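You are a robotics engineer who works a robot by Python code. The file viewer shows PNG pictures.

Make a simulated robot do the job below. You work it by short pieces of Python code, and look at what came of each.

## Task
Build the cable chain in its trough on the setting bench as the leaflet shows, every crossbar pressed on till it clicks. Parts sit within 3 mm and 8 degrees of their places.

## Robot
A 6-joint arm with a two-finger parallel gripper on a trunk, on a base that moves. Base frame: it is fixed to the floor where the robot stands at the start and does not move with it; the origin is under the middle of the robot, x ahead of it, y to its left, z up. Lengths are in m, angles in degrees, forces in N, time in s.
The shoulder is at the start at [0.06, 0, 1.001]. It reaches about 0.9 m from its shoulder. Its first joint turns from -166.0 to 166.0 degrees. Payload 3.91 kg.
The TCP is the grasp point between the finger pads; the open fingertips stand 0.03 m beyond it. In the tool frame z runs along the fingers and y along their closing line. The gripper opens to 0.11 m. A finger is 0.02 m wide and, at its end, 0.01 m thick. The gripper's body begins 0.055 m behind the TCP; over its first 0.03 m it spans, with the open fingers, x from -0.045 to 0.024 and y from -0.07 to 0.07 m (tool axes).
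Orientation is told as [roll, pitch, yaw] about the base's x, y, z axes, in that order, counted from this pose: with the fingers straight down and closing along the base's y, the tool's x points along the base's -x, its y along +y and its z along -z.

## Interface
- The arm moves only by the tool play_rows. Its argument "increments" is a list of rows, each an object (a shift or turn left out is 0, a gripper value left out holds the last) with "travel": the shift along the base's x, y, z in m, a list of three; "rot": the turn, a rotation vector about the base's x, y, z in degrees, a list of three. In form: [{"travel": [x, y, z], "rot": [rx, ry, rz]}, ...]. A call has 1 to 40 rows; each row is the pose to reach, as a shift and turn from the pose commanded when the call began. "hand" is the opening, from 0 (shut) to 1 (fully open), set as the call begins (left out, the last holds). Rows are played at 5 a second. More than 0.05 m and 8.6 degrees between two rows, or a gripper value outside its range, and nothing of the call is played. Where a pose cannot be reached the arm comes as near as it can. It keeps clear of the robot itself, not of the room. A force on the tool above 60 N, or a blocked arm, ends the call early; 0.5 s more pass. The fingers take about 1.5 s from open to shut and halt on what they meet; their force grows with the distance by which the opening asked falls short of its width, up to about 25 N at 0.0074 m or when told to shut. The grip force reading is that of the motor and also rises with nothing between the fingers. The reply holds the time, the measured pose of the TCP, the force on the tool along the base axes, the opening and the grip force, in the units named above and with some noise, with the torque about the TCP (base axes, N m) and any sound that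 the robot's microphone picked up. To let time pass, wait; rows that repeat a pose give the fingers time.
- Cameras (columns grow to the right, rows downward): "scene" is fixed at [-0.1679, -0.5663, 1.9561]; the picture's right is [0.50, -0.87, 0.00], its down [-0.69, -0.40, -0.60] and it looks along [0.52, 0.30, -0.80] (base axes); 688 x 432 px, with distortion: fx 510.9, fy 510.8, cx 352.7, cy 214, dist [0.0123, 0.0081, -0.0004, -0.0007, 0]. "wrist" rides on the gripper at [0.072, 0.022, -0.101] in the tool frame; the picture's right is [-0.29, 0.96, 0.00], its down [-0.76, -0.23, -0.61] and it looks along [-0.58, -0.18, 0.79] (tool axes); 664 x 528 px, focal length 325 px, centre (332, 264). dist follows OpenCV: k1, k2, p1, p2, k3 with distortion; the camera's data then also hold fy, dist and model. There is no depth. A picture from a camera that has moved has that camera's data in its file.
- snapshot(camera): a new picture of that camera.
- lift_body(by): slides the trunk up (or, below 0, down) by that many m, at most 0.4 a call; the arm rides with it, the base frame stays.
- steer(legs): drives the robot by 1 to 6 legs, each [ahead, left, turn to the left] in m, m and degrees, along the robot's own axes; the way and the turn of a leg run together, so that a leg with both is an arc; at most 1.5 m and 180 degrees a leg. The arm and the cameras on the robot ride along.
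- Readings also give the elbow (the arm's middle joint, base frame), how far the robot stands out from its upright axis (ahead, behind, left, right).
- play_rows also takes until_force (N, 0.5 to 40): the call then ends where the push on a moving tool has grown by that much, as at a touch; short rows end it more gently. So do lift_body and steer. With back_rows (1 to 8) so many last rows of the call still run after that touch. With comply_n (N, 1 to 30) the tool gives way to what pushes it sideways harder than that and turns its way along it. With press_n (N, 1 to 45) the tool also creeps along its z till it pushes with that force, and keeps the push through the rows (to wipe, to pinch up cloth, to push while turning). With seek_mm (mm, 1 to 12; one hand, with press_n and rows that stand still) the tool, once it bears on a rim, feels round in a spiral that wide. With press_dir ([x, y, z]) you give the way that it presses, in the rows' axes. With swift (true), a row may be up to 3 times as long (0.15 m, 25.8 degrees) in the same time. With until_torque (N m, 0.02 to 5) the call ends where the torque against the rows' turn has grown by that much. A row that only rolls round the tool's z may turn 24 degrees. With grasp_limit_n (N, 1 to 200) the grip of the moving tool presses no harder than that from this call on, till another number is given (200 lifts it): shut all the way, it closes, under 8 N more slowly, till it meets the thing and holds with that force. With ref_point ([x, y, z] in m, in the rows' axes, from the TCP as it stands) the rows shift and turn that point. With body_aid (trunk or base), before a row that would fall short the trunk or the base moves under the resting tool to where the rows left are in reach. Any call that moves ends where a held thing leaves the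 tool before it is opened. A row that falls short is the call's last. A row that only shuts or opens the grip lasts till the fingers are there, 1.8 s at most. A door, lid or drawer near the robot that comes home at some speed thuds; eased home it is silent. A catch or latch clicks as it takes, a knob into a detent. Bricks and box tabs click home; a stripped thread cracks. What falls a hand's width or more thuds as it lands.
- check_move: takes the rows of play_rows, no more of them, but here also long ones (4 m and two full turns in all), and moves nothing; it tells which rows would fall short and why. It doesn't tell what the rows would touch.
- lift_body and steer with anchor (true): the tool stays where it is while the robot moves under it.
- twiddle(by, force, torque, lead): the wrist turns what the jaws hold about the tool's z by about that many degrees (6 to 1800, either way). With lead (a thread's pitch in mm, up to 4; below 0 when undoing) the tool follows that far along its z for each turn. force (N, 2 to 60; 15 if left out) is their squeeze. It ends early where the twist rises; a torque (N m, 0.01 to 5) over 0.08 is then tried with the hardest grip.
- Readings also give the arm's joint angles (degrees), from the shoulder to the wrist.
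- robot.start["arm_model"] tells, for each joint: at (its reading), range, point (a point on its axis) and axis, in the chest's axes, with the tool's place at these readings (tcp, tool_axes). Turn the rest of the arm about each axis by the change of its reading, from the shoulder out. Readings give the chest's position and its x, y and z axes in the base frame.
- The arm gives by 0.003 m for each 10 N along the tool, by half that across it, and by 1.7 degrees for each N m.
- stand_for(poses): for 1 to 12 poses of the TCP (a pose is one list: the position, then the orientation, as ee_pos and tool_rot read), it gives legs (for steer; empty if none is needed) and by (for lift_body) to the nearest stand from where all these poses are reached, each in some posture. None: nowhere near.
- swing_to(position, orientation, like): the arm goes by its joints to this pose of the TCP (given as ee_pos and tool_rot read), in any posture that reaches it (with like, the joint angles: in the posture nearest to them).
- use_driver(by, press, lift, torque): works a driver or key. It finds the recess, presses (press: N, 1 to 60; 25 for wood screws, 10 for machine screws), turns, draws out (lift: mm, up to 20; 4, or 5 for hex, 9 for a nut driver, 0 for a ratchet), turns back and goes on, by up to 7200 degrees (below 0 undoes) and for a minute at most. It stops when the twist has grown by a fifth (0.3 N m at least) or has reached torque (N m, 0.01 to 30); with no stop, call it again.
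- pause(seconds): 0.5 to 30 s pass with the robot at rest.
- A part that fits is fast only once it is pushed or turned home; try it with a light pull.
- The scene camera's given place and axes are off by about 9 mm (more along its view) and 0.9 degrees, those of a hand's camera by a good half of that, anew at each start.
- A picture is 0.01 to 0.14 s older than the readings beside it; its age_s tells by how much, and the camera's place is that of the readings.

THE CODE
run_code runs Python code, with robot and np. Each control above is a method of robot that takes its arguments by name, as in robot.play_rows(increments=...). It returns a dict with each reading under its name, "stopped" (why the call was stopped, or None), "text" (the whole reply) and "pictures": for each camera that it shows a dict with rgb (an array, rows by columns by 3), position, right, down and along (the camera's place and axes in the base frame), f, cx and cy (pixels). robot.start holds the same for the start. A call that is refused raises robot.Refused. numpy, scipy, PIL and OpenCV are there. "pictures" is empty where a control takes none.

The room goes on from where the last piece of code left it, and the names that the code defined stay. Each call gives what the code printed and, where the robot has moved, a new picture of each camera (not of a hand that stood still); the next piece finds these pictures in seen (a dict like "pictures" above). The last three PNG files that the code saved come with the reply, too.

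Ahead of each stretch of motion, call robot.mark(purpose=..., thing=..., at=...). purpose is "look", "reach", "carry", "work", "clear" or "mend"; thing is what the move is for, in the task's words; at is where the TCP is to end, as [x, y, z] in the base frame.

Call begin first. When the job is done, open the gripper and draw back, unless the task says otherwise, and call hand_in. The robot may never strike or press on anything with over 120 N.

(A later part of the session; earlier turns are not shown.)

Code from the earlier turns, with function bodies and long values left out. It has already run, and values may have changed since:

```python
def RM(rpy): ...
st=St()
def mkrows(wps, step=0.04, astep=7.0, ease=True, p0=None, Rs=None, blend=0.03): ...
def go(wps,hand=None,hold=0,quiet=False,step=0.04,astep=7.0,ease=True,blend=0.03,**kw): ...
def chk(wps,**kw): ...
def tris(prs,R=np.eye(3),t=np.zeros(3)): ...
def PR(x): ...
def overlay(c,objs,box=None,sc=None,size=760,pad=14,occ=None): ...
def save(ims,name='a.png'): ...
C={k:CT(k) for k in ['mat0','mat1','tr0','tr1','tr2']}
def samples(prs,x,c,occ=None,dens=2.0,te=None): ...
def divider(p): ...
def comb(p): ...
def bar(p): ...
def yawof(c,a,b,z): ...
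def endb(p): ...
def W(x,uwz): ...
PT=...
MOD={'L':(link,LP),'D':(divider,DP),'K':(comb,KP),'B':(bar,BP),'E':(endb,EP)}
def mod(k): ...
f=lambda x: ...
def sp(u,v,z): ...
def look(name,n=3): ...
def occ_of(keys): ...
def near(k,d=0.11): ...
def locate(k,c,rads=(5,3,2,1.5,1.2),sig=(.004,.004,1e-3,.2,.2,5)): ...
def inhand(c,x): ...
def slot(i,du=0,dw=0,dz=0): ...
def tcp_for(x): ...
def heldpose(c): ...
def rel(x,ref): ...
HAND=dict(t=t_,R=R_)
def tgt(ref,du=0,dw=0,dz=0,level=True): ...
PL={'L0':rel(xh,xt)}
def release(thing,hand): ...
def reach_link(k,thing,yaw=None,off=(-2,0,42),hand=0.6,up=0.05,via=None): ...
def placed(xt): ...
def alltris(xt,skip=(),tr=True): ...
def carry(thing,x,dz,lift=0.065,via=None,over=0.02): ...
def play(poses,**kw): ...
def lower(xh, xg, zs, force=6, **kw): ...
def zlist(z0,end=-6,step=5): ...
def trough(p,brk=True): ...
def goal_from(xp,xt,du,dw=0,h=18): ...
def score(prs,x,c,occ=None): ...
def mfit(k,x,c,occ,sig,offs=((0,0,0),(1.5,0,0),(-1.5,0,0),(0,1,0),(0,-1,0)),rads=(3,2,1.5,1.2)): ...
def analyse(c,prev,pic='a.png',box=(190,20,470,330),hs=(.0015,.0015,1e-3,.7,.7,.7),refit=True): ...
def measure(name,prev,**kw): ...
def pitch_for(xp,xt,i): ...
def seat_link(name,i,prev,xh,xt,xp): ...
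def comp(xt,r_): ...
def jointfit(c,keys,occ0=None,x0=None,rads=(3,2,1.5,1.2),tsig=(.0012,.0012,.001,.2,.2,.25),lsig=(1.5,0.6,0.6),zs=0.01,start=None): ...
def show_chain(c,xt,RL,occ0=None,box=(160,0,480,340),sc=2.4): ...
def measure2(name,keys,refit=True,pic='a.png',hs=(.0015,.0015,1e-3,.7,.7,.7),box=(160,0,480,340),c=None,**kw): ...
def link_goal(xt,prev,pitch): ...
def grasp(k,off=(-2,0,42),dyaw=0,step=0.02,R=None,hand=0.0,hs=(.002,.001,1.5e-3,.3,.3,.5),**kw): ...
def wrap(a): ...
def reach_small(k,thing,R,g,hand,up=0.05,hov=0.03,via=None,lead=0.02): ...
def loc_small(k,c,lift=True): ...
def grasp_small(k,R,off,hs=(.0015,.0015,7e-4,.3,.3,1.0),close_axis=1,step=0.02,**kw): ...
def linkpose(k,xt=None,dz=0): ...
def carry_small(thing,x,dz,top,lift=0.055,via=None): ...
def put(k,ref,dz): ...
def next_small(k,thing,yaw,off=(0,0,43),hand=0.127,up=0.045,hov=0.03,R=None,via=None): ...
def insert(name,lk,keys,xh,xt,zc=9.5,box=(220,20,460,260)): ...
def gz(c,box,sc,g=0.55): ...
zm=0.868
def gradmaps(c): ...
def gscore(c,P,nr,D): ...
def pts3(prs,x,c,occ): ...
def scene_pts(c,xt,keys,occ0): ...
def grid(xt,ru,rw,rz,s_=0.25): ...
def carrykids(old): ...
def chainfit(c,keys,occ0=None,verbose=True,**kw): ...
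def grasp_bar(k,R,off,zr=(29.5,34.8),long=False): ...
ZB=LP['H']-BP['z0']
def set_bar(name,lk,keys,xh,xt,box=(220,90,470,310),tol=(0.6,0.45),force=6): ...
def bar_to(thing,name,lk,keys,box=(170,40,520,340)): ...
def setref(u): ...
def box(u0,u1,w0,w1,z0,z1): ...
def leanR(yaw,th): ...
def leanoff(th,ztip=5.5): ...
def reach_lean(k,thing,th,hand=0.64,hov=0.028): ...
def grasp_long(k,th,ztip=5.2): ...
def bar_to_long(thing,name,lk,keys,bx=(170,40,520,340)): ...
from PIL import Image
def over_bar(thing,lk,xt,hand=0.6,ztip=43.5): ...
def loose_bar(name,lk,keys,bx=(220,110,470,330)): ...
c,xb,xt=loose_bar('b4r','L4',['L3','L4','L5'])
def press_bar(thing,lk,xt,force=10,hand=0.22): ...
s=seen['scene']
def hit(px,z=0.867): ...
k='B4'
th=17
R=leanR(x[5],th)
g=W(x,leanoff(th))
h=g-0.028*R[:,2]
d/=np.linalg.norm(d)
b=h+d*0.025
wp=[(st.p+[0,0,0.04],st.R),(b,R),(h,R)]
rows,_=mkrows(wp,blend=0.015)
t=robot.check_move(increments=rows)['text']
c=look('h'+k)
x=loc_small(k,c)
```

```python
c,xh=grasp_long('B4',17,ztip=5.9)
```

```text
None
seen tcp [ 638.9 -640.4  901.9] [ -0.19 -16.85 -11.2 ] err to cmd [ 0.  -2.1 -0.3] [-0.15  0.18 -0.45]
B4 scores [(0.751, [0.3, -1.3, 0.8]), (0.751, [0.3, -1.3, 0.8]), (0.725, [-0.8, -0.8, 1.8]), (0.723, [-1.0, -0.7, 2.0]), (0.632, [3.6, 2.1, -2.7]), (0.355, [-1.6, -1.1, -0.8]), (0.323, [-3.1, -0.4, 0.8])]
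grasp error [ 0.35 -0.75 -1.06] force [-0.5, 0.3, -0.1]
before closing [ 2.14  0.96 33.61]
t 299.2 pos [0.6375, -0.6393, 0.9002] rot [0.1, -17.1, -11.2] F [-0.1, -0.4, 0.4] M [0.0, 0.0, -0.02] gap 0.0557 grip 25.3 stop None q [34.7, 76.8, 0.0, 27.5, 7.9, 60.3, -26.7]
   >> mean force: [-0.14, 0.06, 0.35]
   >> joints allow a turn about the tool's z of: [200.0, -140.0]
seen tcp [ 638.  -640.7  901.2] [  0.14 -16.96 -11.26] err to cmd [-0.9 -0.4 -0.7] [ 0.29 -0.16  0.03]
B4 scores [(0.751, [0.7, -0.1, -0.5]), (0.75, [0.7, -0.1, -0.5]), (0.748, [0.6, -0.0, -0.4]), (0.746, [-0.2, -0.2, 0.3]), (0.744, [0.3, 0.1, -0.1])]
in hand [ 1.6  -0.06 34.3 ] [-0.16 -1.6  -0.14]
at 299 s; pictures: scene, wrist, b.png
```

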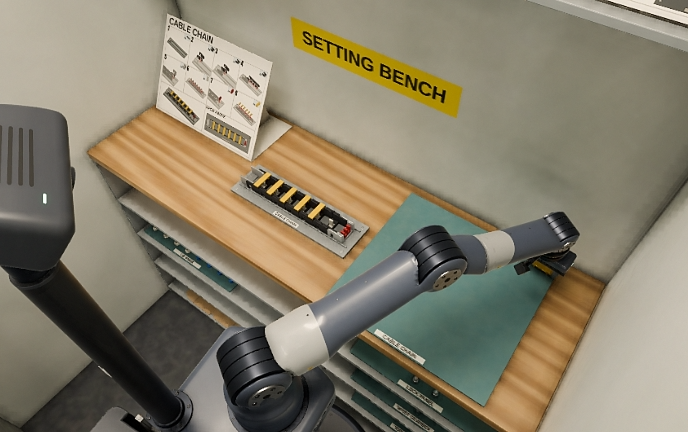

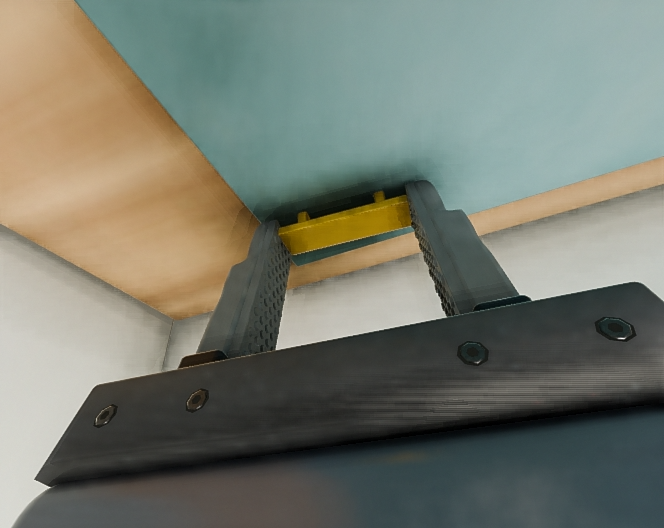

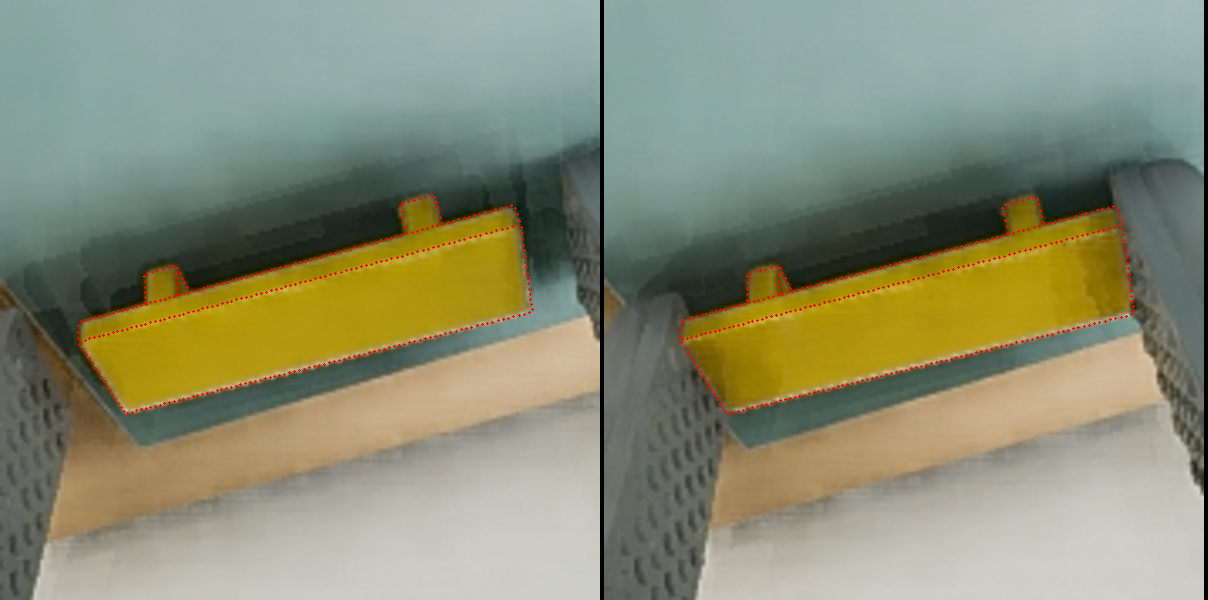

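```python
setref(238)
c,xh,xt=bar_to_long('sixth crossbar','b5','L5',['L4','L5','E'])
```

```text
19 every row is in reach [  0.       -17.        83.654492]
t 304.0 pos [0.4984, -0.1203, 0.9421] rot [-0.3, -17.2, 83.9] F [0.2, -0.2, -0.4] M [0.02, -0.01, 0.01] gap 0.0557 grip 25.2 stop None q [-8.3, 43.6, 0.0, 87.6, 23.2, 46.6, -91.5]
   >> joints allow a turn about the tool's z of: [260.0, -80.0]
seen tcp [ 496.9 -120.1  942.3] [ -0.05 -17.17  83.85] err to cmd [-0.7  3.2  1.6] [ 0.16 -0.07  0.18]
B scores [(0.682, [-0.5, 0.1, -0.5]), (0.681, [-0.4, 0.1, -0.5]), (0.681, [-0.5, 0.1, -0.6]), (0.681, [-0.4, 0.1, -0.5]), (0.677, [-0.3, 0.1, -0.4])]
in hand [ 1.3  -0.12 34.94] [ 0.07 -0.03 -0.09]
  shift L4 [-0.75  0.    0.  ] 1.03
score 0.448 trough [-1.63 -0.68 -0.91 -0.37 -0.27 -0.13] {'L4': [188.8, 0.86, 0.14], 'L5': [236.66, 0.5, 0.19], 'E': [284.38, 0.55, 0.29]}
held in trough [236.23   0.73  37.33   0.42   0.44   0.32]
held in link [-0.61  0.47 37.31  0.05  0.17  0.13]
at 304 s; pictures: scene, wrist, a.png
```

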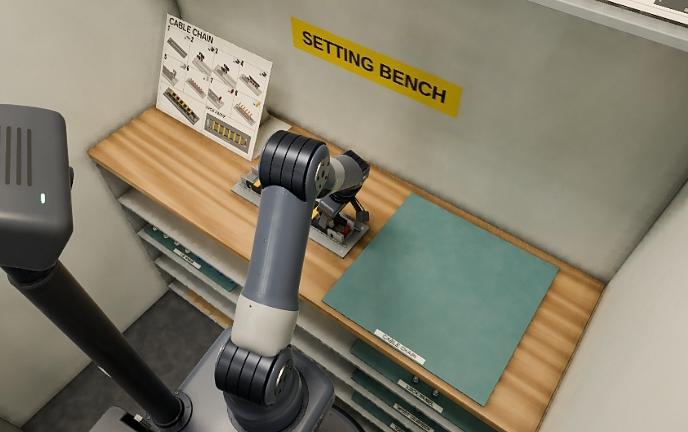

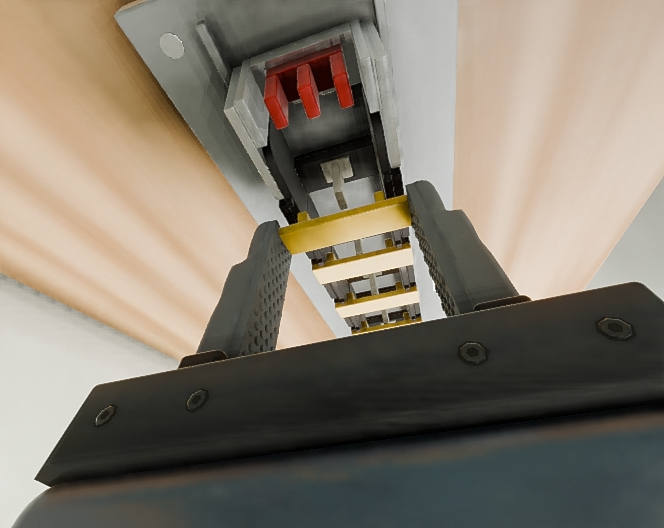

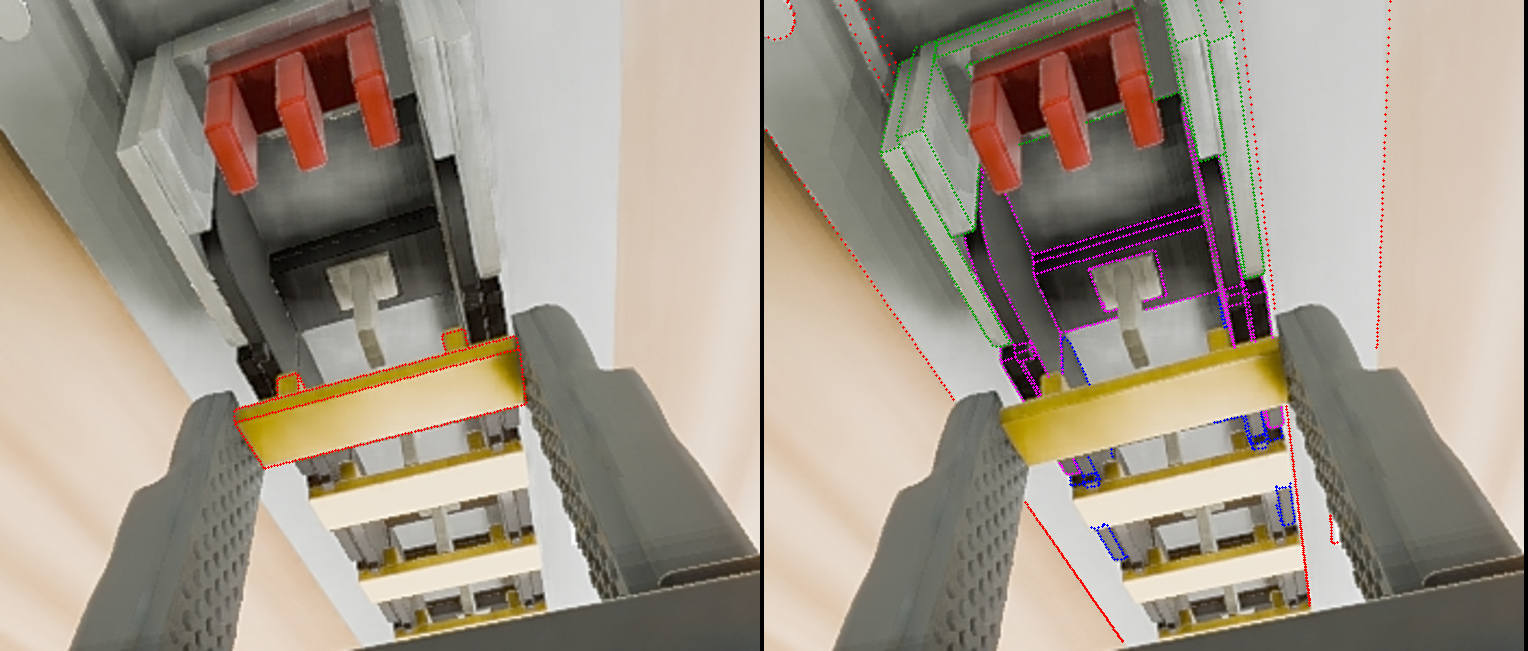

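```python
HAND['t']=np.array([0.0013,-0.0001,0.03494]); xh=heldpose(c)
robot.mark(purpose='work',thing='sixth crossbar',at=tcp_for(linkpose('L5',xt,dz=ZB))[0].round(3).tolist())
c,xh,xt=set_bar('b5','L5',['L4','L5','E'],xh,xt,force=5,box=(220,110,470,330))
```

```text
e [-1.08  0.57 36.79  0.05  0.17  0.13]
t 304.8 pos [0.4979, -0.1229, 0.9378] rot [0.2, -16.9, 83.8] F [0.1, -0.4, -0.6] M [-0.03, -0.01, 0.04] gap 0.0557 grip 24.8 stop None q [-8.2, 44.0, 0.0, 87.7, 22.9, 46.5, -91.4]
   >> joints allow a turn about the tool's z of: [260.0, -80.0]
seen tcp [ 496.7 -122.2  938.3] [  0.18 -16.73  83.64] err to cmd [ 0.4 -1.2 -0.5] [-0.25  0.2  -0.  ]
score 0.419 trough [-1.13 -0.61  0.71  0.    0.01  0.12] {'L4': [188.66, 1.26, -0.41], 'L5': [236.58, 0.87, -0.19], 'E': [284.12, 0.64, 0.03]}
held in trough [237.45  -0.14  32.34  -0.18  -0.27  -0.06]
e [ 0.88 -1.01 32.32 -0.17 -0.27  0.13]
t 305.5 pos [0.4985, -0.1227, 0.94] rot [-0.3, -17.1, 83.8] F [-0.4, -0.7, -0.4] M [-0.01, 0.01, -0.02] gap 0.0557 grip 24.8 stop None q [-8.2, 44.1, 0.0, 87.6, 23.2, 46.2, -91.7]
   >> joints allow a turn about the tool's z of: [260.0, -80.0]
seen tcp [ 498.2 -122.4  938. ] [ -0.12 -16.98  83.74] err to cmd [ 0.6 -0.8 -1.3] [-0.03 -0.12  0.13]
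score 0.463 trough [ 0.01  0.57 -0.55 -0.08 -0.16 -0.09] {'L4': [188.46, 1.03, -0.35], 'L5': [236.67, 0.71, 0.12], 'E': [284.29, 0.62, 0.24]}
held in trough [236.3    1.19  32.62   0.19   0.14   0.15]
e [-0.46  0.52 32.6   0.12 -0.02  0.03]
t 307.0 pos [0.4956, -0.1222, 0.9355] rot [-0.3, -17.1, 83.8] F [-0.4, -0.2, 0.1] M [-0.02, -0.02, 0.0] gap 0.0557 grip 24.8 stop stopped in row 5: the force on the tool changed by as much as was asked; the commanded pose now lies on the row's line, as far along as the tool got q [-8.2, 44.3, 0.0, 87.9, 23.4, 45.7, -92.0]
   >> joints allow a turn about the tool's z of: [260.0, -80.0]
   >> stopped in row 5: the force on the tool changed by as much as was asked; the commanded pose now lies on the row's line, as far along as the tool got
seen tcp [ 496.4 -122.8  933.9] [ -0.04 -17.04  83.82] err to cmd [ 0.8 -0.6 -1.6] [-0.04  0.25  0.1 ]
score 0.436 trough [ 0.17 -0.97 -0.6  -0.41 -0.    0.08] {'L4': [188.92, 0.97, -0.16], 'L5': [236.82, 0.59, -0.04], 'E': [284.33, 0.6, 0.02]}
held in trough [236.68   0.08  29.27   0.45   0.04   0.09]
held in link [-0.15 -0.3  29.26  0.04  0.04  0.13]
at 307 s; pictures: scene, wrist, a.png
```

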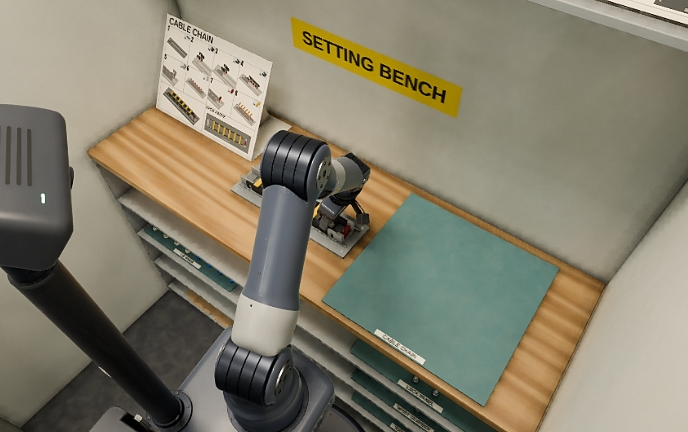

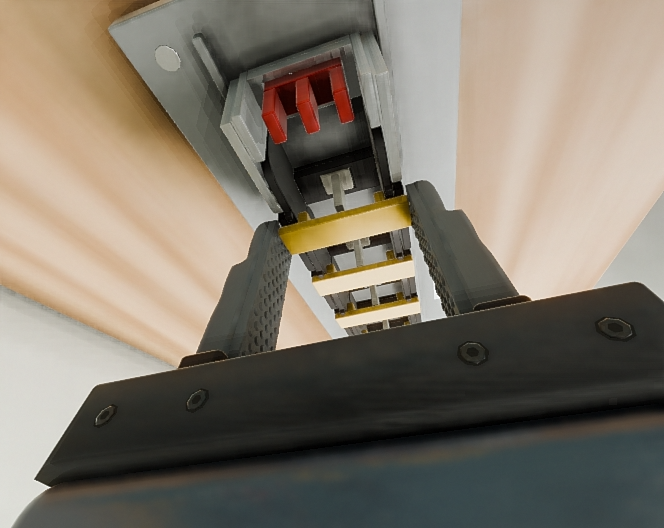

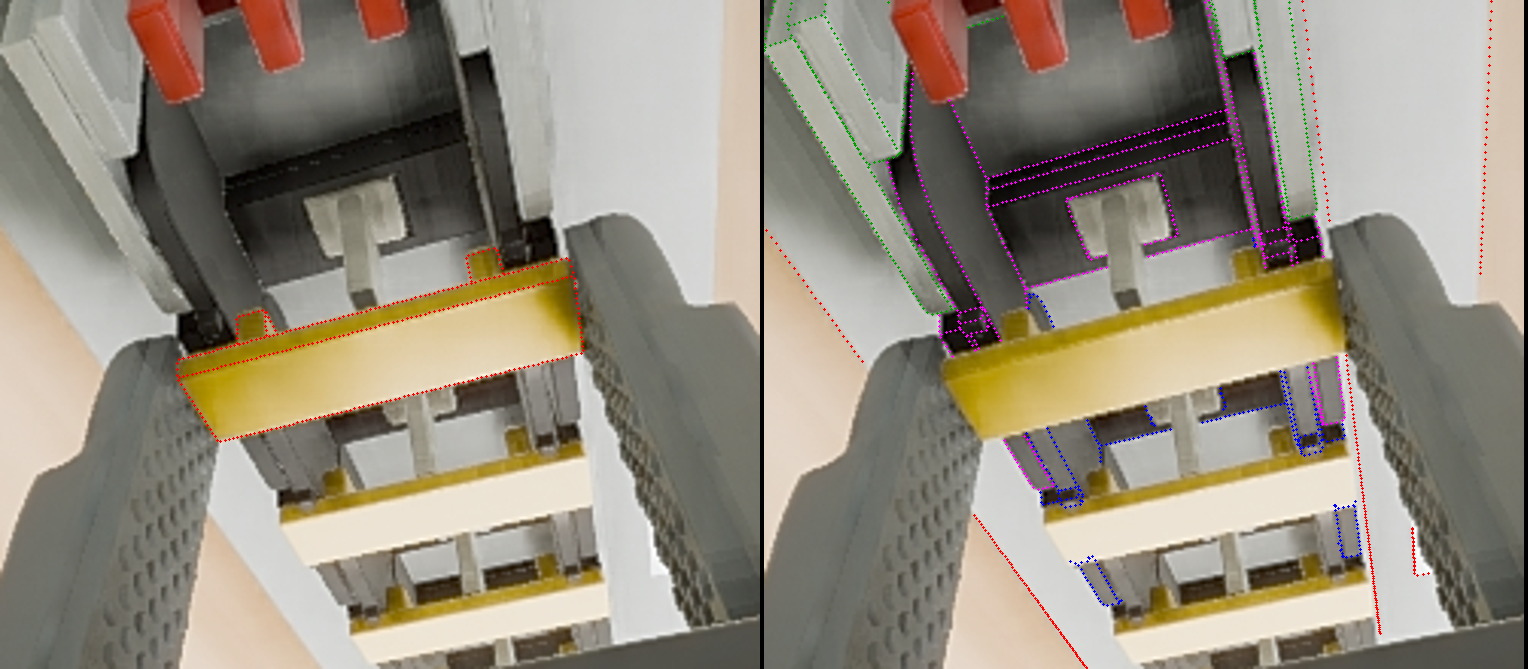

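```python
r=over_bar('sixth crossbar','L5',xt,ztip=45)
c,xb,xt=loose_bar('b5r','L5',['L4','L5','E'])
```

```text
t 308.5 pos [0.4998, -0.1133, 0.9469] rot [-0.3, -0.2, 83.2] F [0.4, -0.1, 0.4] M [-0.02, 0.0, -0.01] gap 0.0657 grip 0.0 stop None q [-16.0, 44.5, 0.0, 82.7, 0.1, 52.4, -67.6]
   >> joints allow a turn about the tool's z of: [240.0, -100.0]
seen tcp [ 498.7 -113.6  945.9] [-0.15 -0.11 83.37] err to cmd [0.8 0.5 0.7] [ 0.09 -0.16 -0.31]
score 0.485 trough [-0.24 -1.25  1.28  0.19  0.25  0.19] {'L4': [188.99, 1.3, -0.24], 'L5': [236.36, 1.22, -0.18], 'E': [283.85, 1.02, 0.03]}
B scores [(0.739, [-0.1, -0.2, 1.1]), (0.739, [-0.0, -0.2, 1.2]), (0.739, [0.0, -0.2, 1.3]), (0.738, [-0.2, -0.2, 1.0]), (0.566, [0.1, -0.6, 2.4])]
bar in link [-0.08 -0.21 26.03 -0.7   0.78 -0.36]
at 308 s; pictures: scene, wrist, a.png
```

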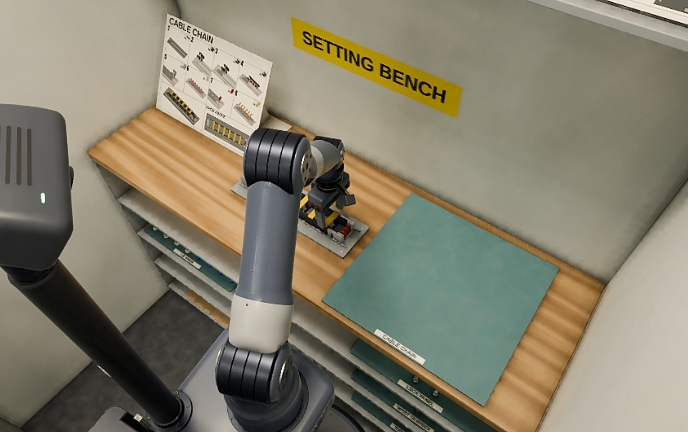

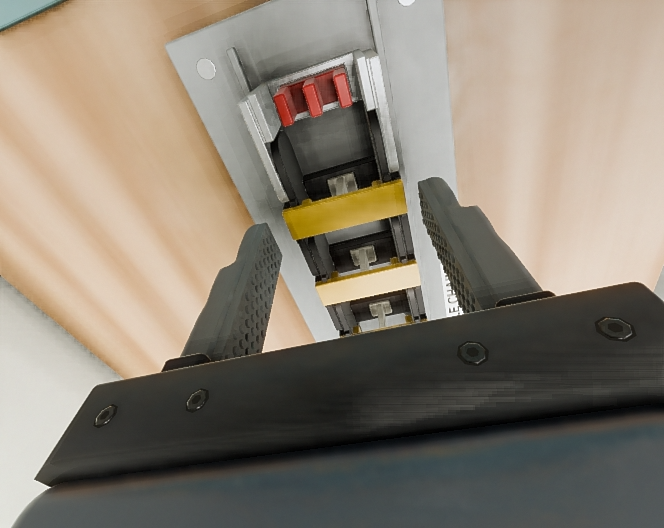

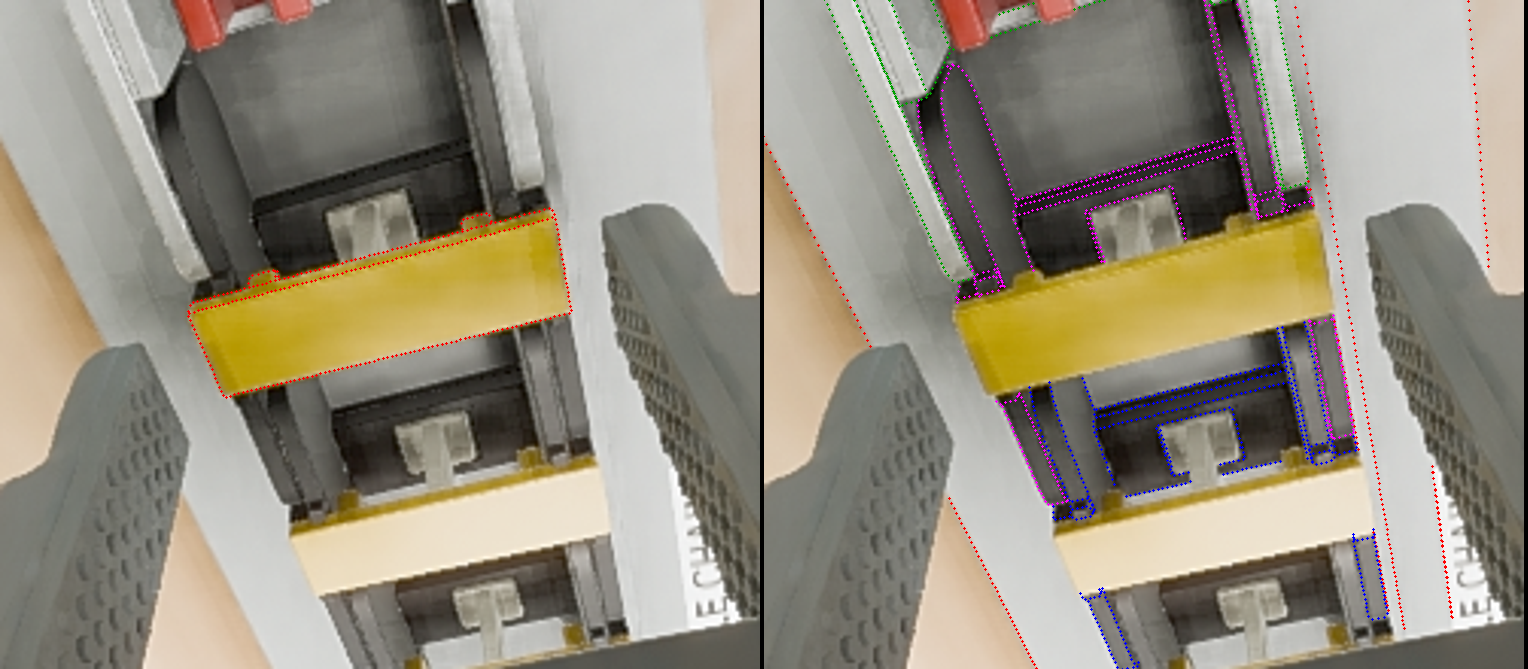

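```python
r=press_bar('sixth crossbar','L5',xt)
c=look('b5p'); print('tips over link base',rel(np.r_[c['tp']+c['tR'][:,2]*0.0293,0,0,0],linkpose('L5',xt))[:3].round(2))
```

```text
t 310.8 pos [0.4983, -0.1136, 0.9385] rot [-0.2, 0.0, 83.9] F [0.8, -1.4, 1.9] M [-0.03, 0.05, 0.02] gap 0.0241 grip 0.1 stop stopped in row 6: the force on the tool changed by as much as was asked; the commanded pose now lies on the row's line, as far along as the tool got q [-16.2, 45.4, 0.0, 82.8, -0.1, 51.7, -67.8]
   >> joints allow a turn about the tool's z of: [240.0, -100.0]
   >> heard: snap
   >> stopped in row 6: the force on the tool changed by as much as was asked; the commanded pose now lies on the row's line, as far along as the tool got
seen tcp [ 498.5 -113.1  938.3] [-0.17  0.11 83.86] err to cmd [ 0.2  0.5 -0.2] [-0.11  0.04 -0.04]
tips over link base [-0.12 -0.09 37.26]
at 311 s; pictures: scene, wrist
```

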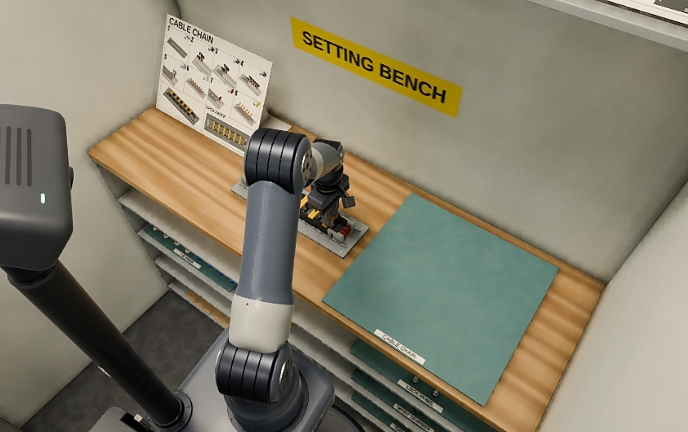

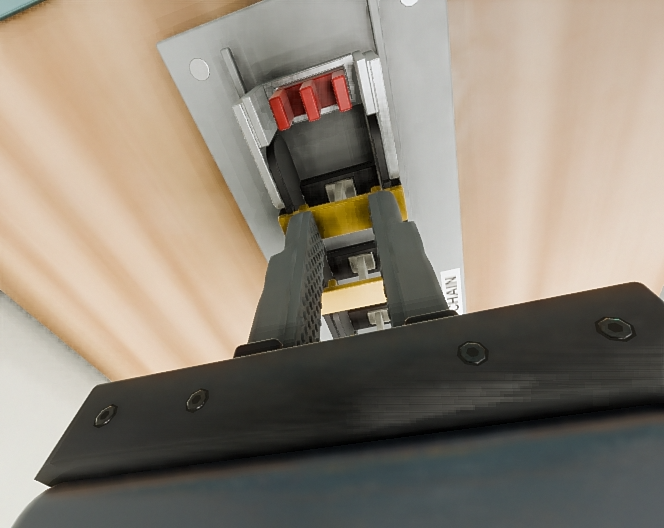

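```python
PL['Bf']=PL['L5']+np.array([0,0,ZB,0,0,0])
keepPL={k:v.copy() for k,v in PL.items()}
ims=[]
for name,keys,lks in (('b4r',['L3','L4','L5'],['L3','L4']),('b4p',['L3','L4','L5'],['L4']),('b5r',['L4','L5','E'],['L4','L5']),('b5p',['L4','L5','E'],['L5'])):
    cc=C[name]; xt_,RL=chainfit(cc,keys,None)
    for lk in lks:
        xl=linkpose(lk,xt_); f,p=MOD['B']
        xb=mfit('B',tgt(xl,dz=ZB+0.5),cc,tris(mod(lk),PR(xl),xl[:3]),(.001,.001,1.5e-3,1,0.5,1),offs=((0,0,0),(0,0,1.2),(0,0,-1)))
        print('==',name,lk,rel(xb,xl).round(2))
    PL.update({k:v.copy() for k,v in keepPL.items()})
def crop(name,b,s=8):
    im=np.asarray(C[name]['rgb']).astype(np.uint8); g=(255*(im/255.)**0.7).astype(np.uint8)
    return Image.fromarray(g[b[1]:b[3],b[0]:b[2]]).resize(((b[2]-b[0])*s,(b[3]-b[1])*s),Image.BICUBIC)
o=Image.new('RGB',(1200,1120)); o.paste(crop('b5r',(270,170,420,240)),(0,0)); o.paste(crop('b5p',(268,175,418,245)),(0,560)); o.save('z.png')
```

```text
score 0.549 trough [-1.48 -1.21 -0.91 -0.22 -0.02 -0.  ] {'L3': [142.04, 0.71, 0.29], 'L4': [189.91, 0.88, 0.12], 'L5': [237.33, 0.76, 0.04]}
B scores [(0.723, [-0.6, -0.0, 0.0]), (0.72, [-0.5, -0.0, 0.2]), (0.717, [-0.3, -0.0, 0.3])]
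== b4r L3 [-0.58 -0.02 24.93 -0.4   1.14  0.7 ]
B scores [(0.74, [-0.4, 0.4, 1.0]), (0.74, [-0.4, 0.4, 1.0]), (0.74, [-0.3, 0.4, 1.0])]
== b4r L4 [-0.37  0.4  25.85 -0.56  0.57  0.03]
  shift T [-2.  0.  0.] 1.08
  shift L3 [-2.5  0.   0. ] 1.08
  shift L4 [-1.5  0.   0. ] 1.06
score 0.537 trough [-1.14  0.09 -2.32 -0.12 -0.26 -0.06] {'L3': [142.42, 0.66, -0.13], 'L4': [190.26, 1.21, 0.05], 'L5': [238.28, 0.9, -0.02]}
B scores [(0.667, [-0.7, 0.2, -1.9]), (0.664, [-0.8, 0.2, -2.1]), (0.662, [-0.8, 0.2, -2.0])]
== b4p L4 [-0.73  0.19 22.95  0.5  -1.19 -0.39]
score 0.537 trough [-0.24 -1.25  1.22  0.2   0.24  0.19] {'L4': [188.97, 1.31, -0.27], 'L5': [236.35, 1.22, -0.2], 'E': [283.85, 1.02, 0.04]}
B scores [(0.738, [-0.6, -0.2, 0.0]), (0.738, [-0.5, -0.2, 0.1]), (0.734, [-0.3, -0.2, 0.3])]
== b5r L4 [-0.58 -0.2  24.92 -0.4   1.12  0.46]
B scores [(0.739, [-0.0, -0.2, 1.2]), (0.739, [-0.0, -0.2, 1.2]), (0.739, [0.0, -0.2, 1.3])]
== b5r L5 [-0.   -0.22 26.11 -0.68  0.53 -0.34]
score 0.494 trough [-0.17  0.09  1.02  0.08  0.26  0.09] {'L4': [189.11, 0.82, -0.71], 'L5': [236.44, 1.01, -0.05], 'E': [283.93, 0.94, 0.04]}
B scores [(0.636, [-0.7, 0.1, -1.8]), (0.634, [-0.7, 0.1, -1.7]), (0.633, [-0.7, 0.1, -1.9])]
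== b5p L5 [-0.69  0.14 23.11  0.42 -0.79 -0.97]
at 311 s; pictures: z.png
```

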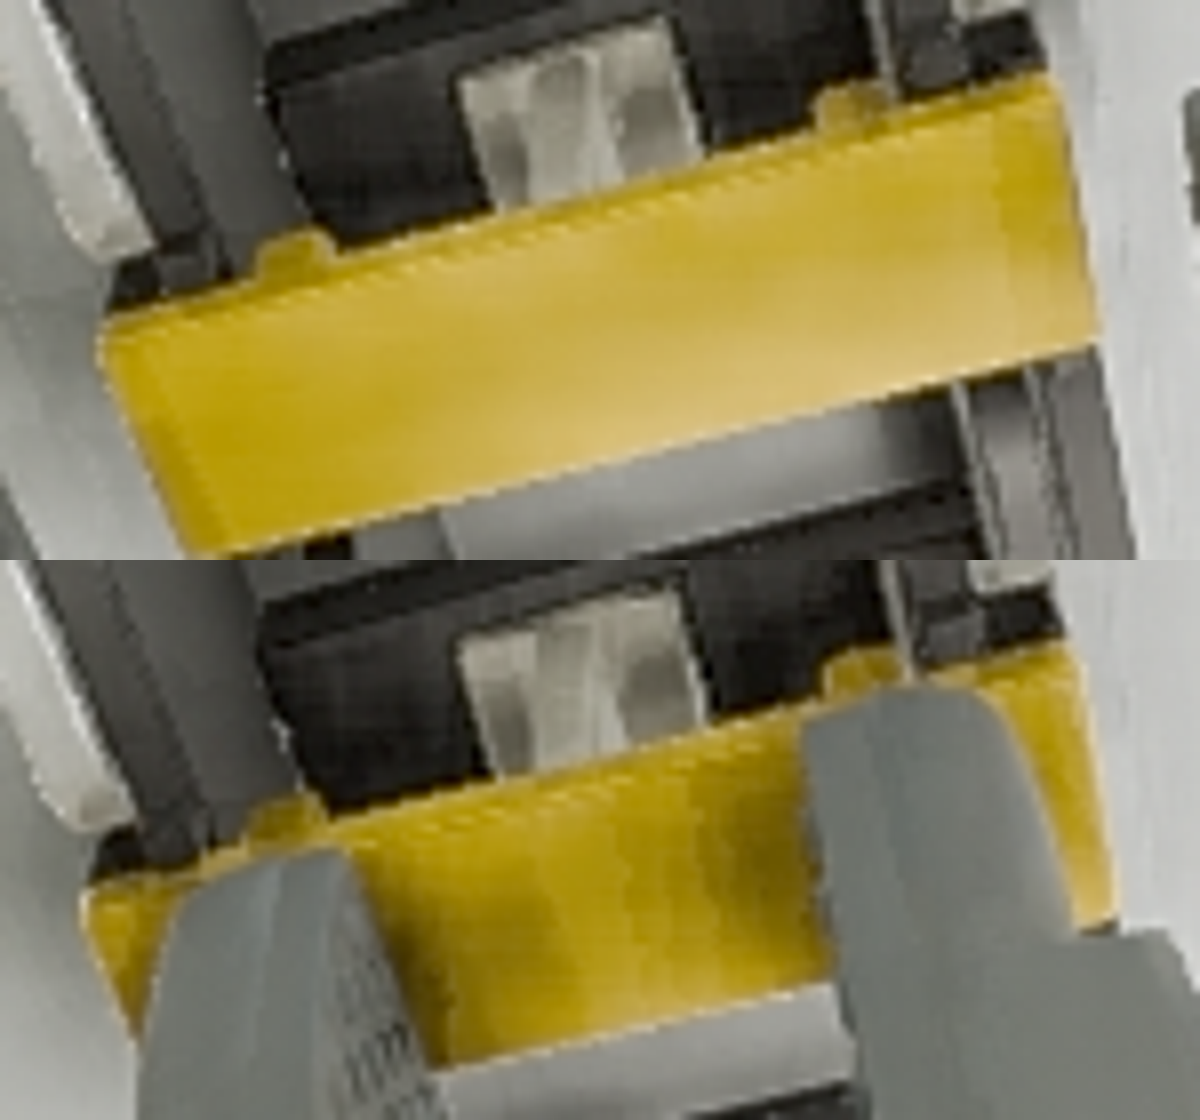

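```python
pe=np.array([0.49,-0.115,1.07]); Re=leanR(83.7,8)
robot.mark(purpose='clear',thing='cable chain',at=pe.tolist())
wp=[(st.p+[0,0,0.03],st.R),(pe,Re)]; chk(wp,blend=0.015)
r=go(wp,hand=1.0,blend=0.015,step=0.03)
c=look('final'); setref(140)
keys=['L0','L1','L2','L3','L4','L5','E']
xt,RL=chainfit(c,keys,None)
for lk in keys[:-1]:
    xl=linkpose(lk,xt); xb=mfit('B',tgt(xl,dz=ZB+0.3),c,tris(mod(lk),PR(xl),xl[:3]),(.001,.001,1e-3,1,0.5,1),offs=((0,0,0),),rads=(2,1.5,1.2))
    print('==',lk,rel(xb,xl).round(2))
im=np.asarray(c['rgb']).astype(np.uint8); g=(255*(im/255.)**0.8).astype(np.uint8)
Image.fromarray(g[20:360,220:460]).resize((960,1360),Image.BICUBIC).save('z.png')
s=np.asarray(robot.snapshot(camera='scene')['pictures']['scene']['rgb']).astype(np.uint8)
Image.fromarray(s[0:270,140:400]).resize((1040,1080),Image.BICUBIC).save('s.png')
```

```text
5 every row is in reach
t 312.4 pos [0.4898, -0.1143, 1.0693] rot [0.1, -7.9, 83.5] F [0.5, -0.7, -0.2] M [0.0, -0.01, -0.02] gap 0.1099 grip 0.1 stop None q [-13.0, 31.5, 0.0, 80.2, 8.2, 66.0, -74.0]
   >> joints allow a turn about the tool's z of: [240.0, -90.0]
seen tcp [ 489.4 -115.1 1067.1] [ 0.23 -7.8  83.49] err to cmd [-0.6 -0.1 -2.9] [-0.18  0.25 -0.18]
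  shift L0 [-1.75 -0.25  0.  ] 1.07
  shift L1 [-1.75  0.    0.  ] 1.05
  shift L3 [1. 0. 0.] 1.09
  shift L4 [0.75 0.25 0.  ] 1.07
  shift L0 [-2.5  0.   0. ] 1.04
  shift L1 [-1.5  0.   0. ] 1.05
  shift L2 [ 0.75 -0.25  0.  ] 1.02
  shift L3 [1. 0. 0.] 1.08
  shift L4 [0.75 0.25 0.  ] 1.06
score 0.483 trough [-0.4  -0.56 -1.35 -0.66 -0.35 -0.01] {'L0': [-9.94, -0.13, 0.42], 'L1': [44.08, 0.29, -0.76], 'L2': [93.25, -0.56, 0.66], 'L3': [141.49, 0.35, 0.32], 'L4': [189.59, 0.78, -0.05], 'L5': [237.31, 0.65, -0.01], 'E': [284.6, 0.4, -0.23]}
B scores [(0.367, [0.7, 0.5, -0.7])]
== L0 [ 0.72  0.48 23.97 -0.18  0.08 -0.03]
B scores [(0.791, [0.0, -0.2, 0.2])]
== L1 [ 0.03 -0.16 24.91  0.24  0.71  0.17]
B scores [(0.75, [-0.1, 0.4, 0.8])]
== L2 [-0.1   0.39 25.5  -0.48  0.79 -0.32]
B scores [(0.809, [0.1, 0.2, 0.3])]
== L3 [ 0.06  0.17 24.99 -0.03  0.34  0.43]
B scores [(0.817, [-0.1, 0.2, 0.1])]
== L4 [-0.11  0.17 24.8   0.26 -0.08 -0.13]
B scores [(0.846, [-0.4, 0.2, -0.7])]
== L5 [-0.45  0.18 24.01 -0.27 -0.52 -0.76]
at 312 s; pictures: scene, wrist, z.png, s.png
```

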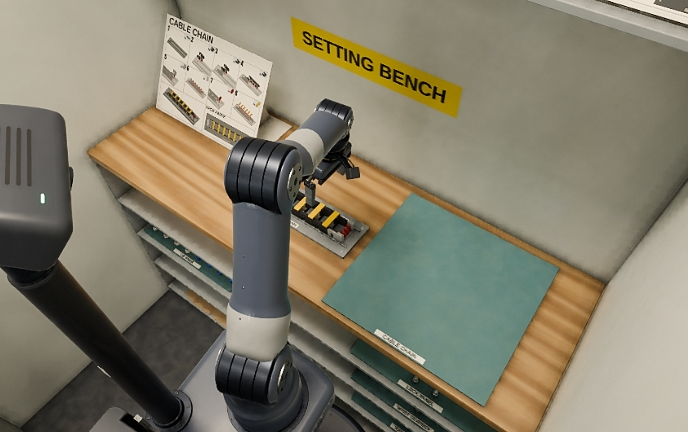

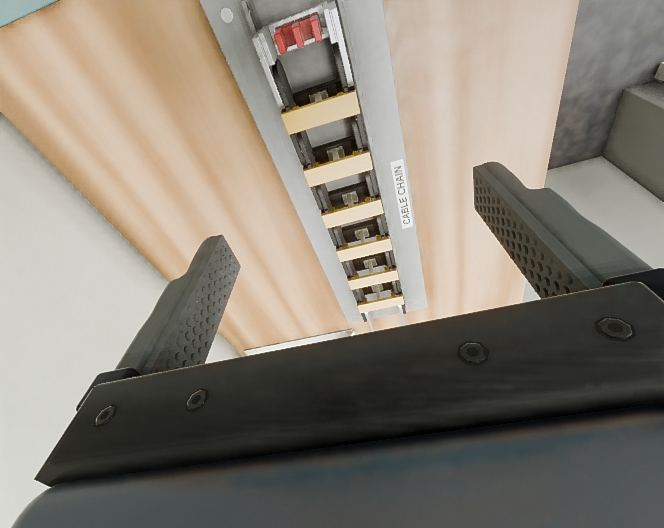

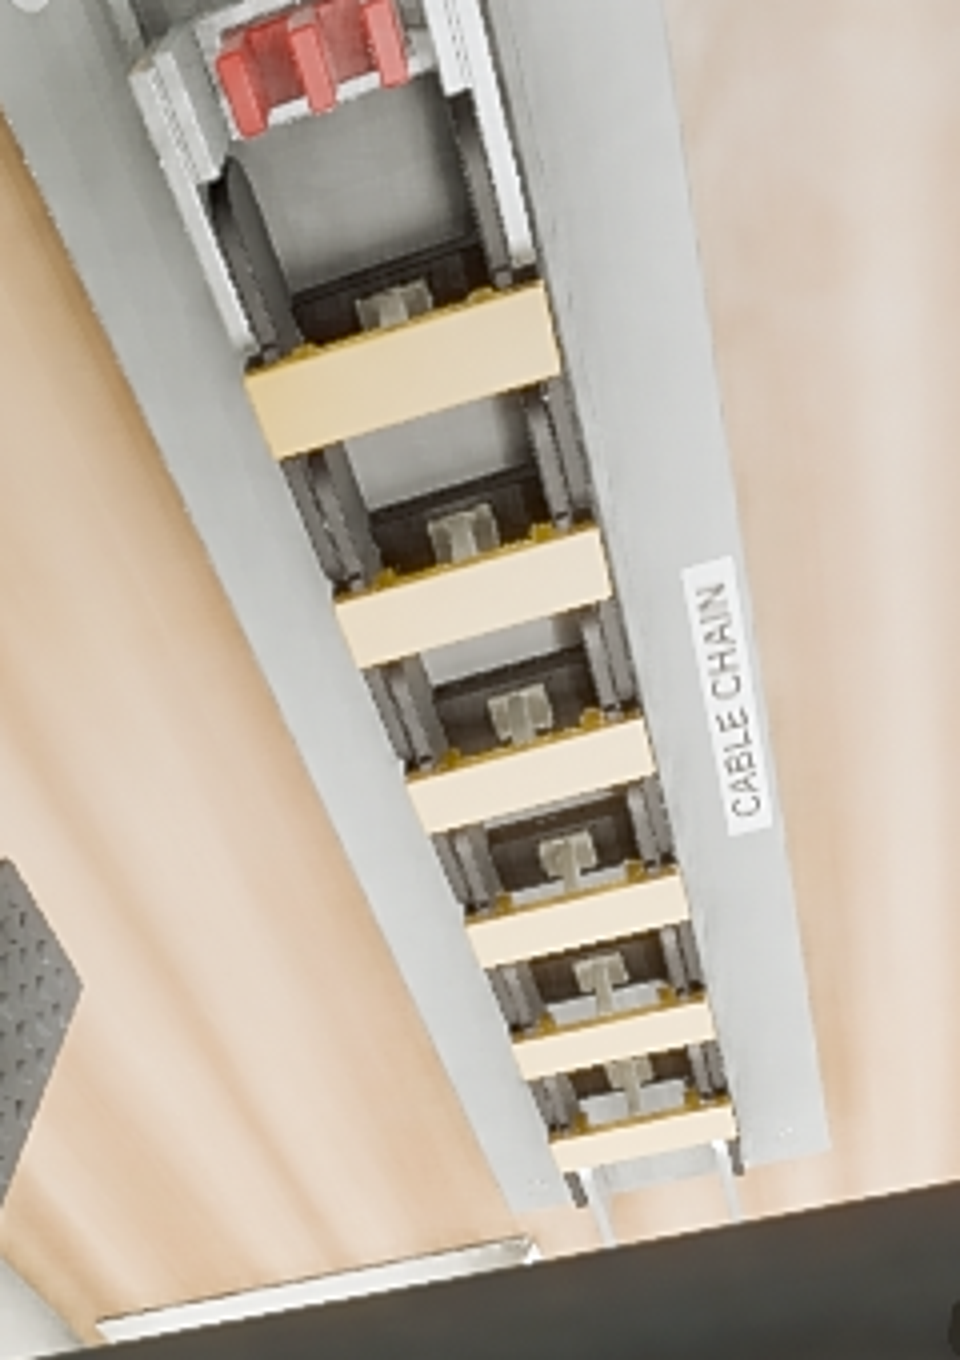

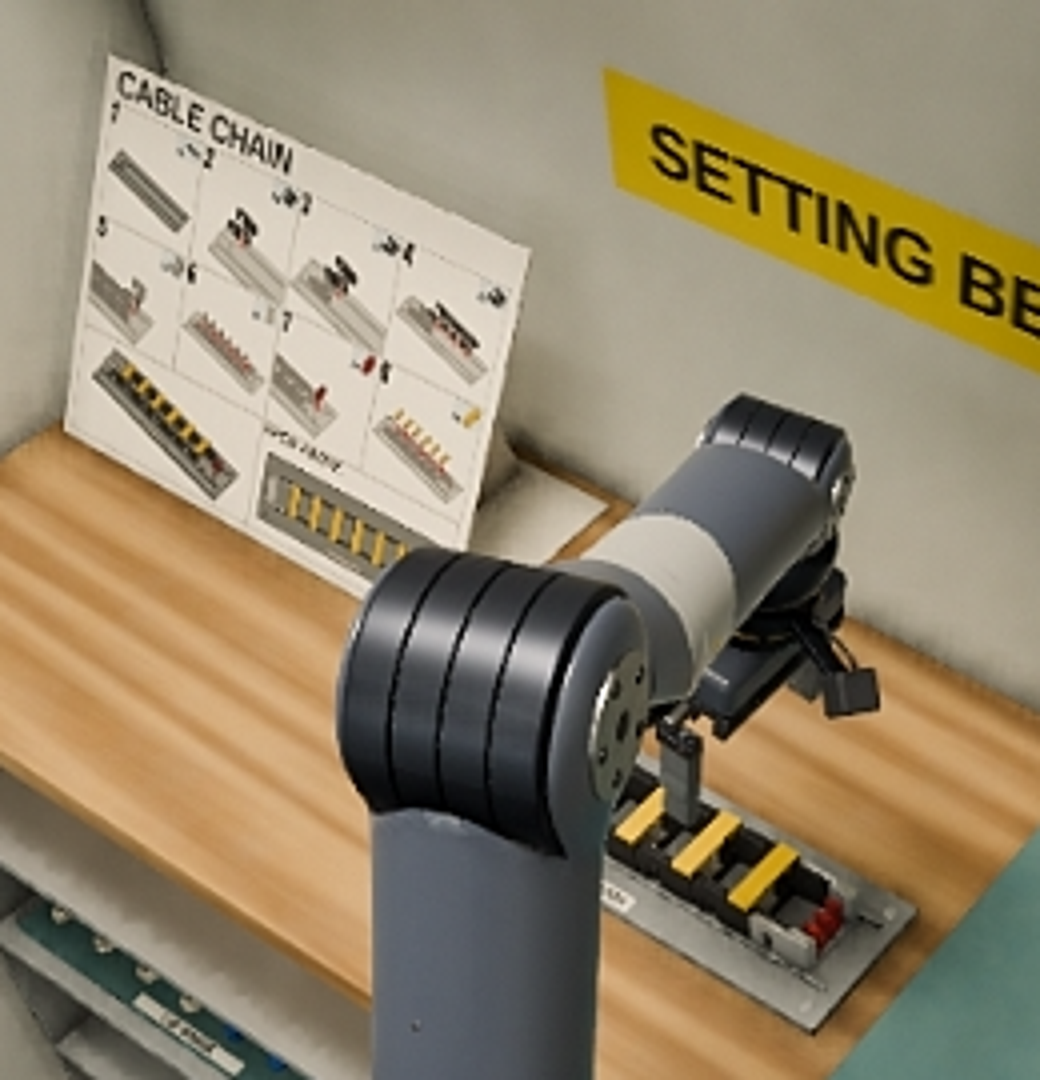

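```python
PL.update({k:v.copy() for k,v in keepPL.items()})
items=[]
for i in range(6):
    x0=tgt(comp(xt,np.array([-0.6+47.6*i,0.3,0,0,0,0.])),dz=0); x0=comp(xt,np.array([-0.6+47.6*i,0.3,ZB+0.4,0,0,0.]))
    xb=mfit('B',x0,c,None,(.003,.003,2e-4,.2,.2,1),offs=((0,0,0),(-2,0,0),(2,0,0),(-4,0,0)),rads=(2,1.5,1.2))
    print('== bar',i,'off nominal',rel(xb,x0).round(2)); items.append((mod('B'),xb))
save([overlay(c,items,box=(270,70,430,340),sc=4)],'a.png')
```

```text
B scores [(0.671, [-2.9, -0.3, 0.1]), (0.671, [-2.9, -0.3, 0.0]), (0.67, [-3.0, -0.3, 0.0]), (0.405, [1.6, -0.8, 0.0])]
== bar 0 off nominal [-2.91 -0.33  0.06  0.06  0.06  0.56]
B scores [(0.743, [-2.6, -0.6, 0.0]), (0.743, [-2.6, -0.6, 0.0]), (0.743, [-2.6, -0.6, 0.0]), (0.354, [1.3, -0.6, -0.0])]
== bar 1 off nominal [-2.63 -0.6   0.01  0.02  0.16  0.29]
B scores [(0.691, [-1.7, -0.7, 0.1]), (0.691, [-1.7, -0.7, 0.0]), (0.69, [-1.8, -0.7, 0.0]), (0.368, [2.8, -0.9, -0.0])]
== bar 2 off nominal [-1.7  -0.73  0.06  0.01  0.18  0.37]
B scores [(0.757, [-0.5, -0.1, 0.0]), (0.756, [-0.5, -0.1, 0.0]), (0.451, [-3.2, -0.3, 0.0]), (0.357, [1.5, -0.3, -0.0])]
== bar 3 off nominal [-0.53 -0.1   0.03  0.04  0.09  1.15]
B scores [(0.797, [-0.1, 0.2, 0.0]), (0.375, [1.8, 0.1, -0.0]), (0.372, [-2.0, 0.1, -0.0]), (0.124, [-4.2, 0.2, -0.0])]
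== bar 4 off nominal [-0.12  0.24  0.02  0.03  0.01  0.29]
B scores [(0.827, [-0.2, 0.1, -0.1]), (0.377, [0.9, 0.1, -0.0]), (0.377, [-1.4, 0.2, -0.0]), (0.109, [-4.6, 0.1, -0.1])]
== bar 5 off nominal [-0.17  0.15 -0.09 -0.03 -0.1  -0.61]
at 312 s; pictures: a.png
```

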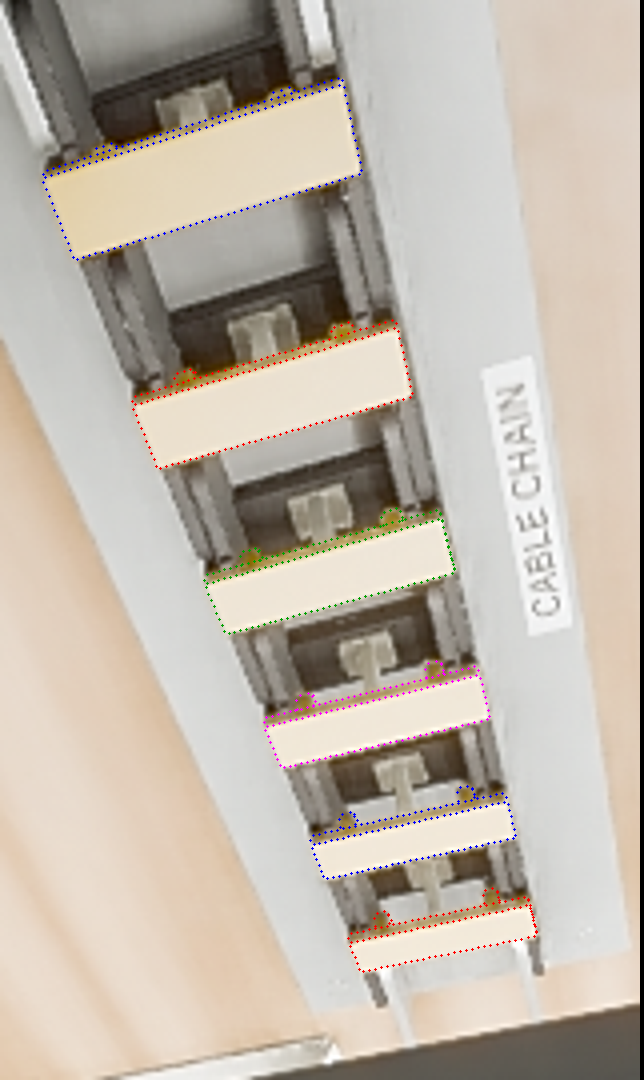

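Request:
hand_in()

```text
Handed in.
```

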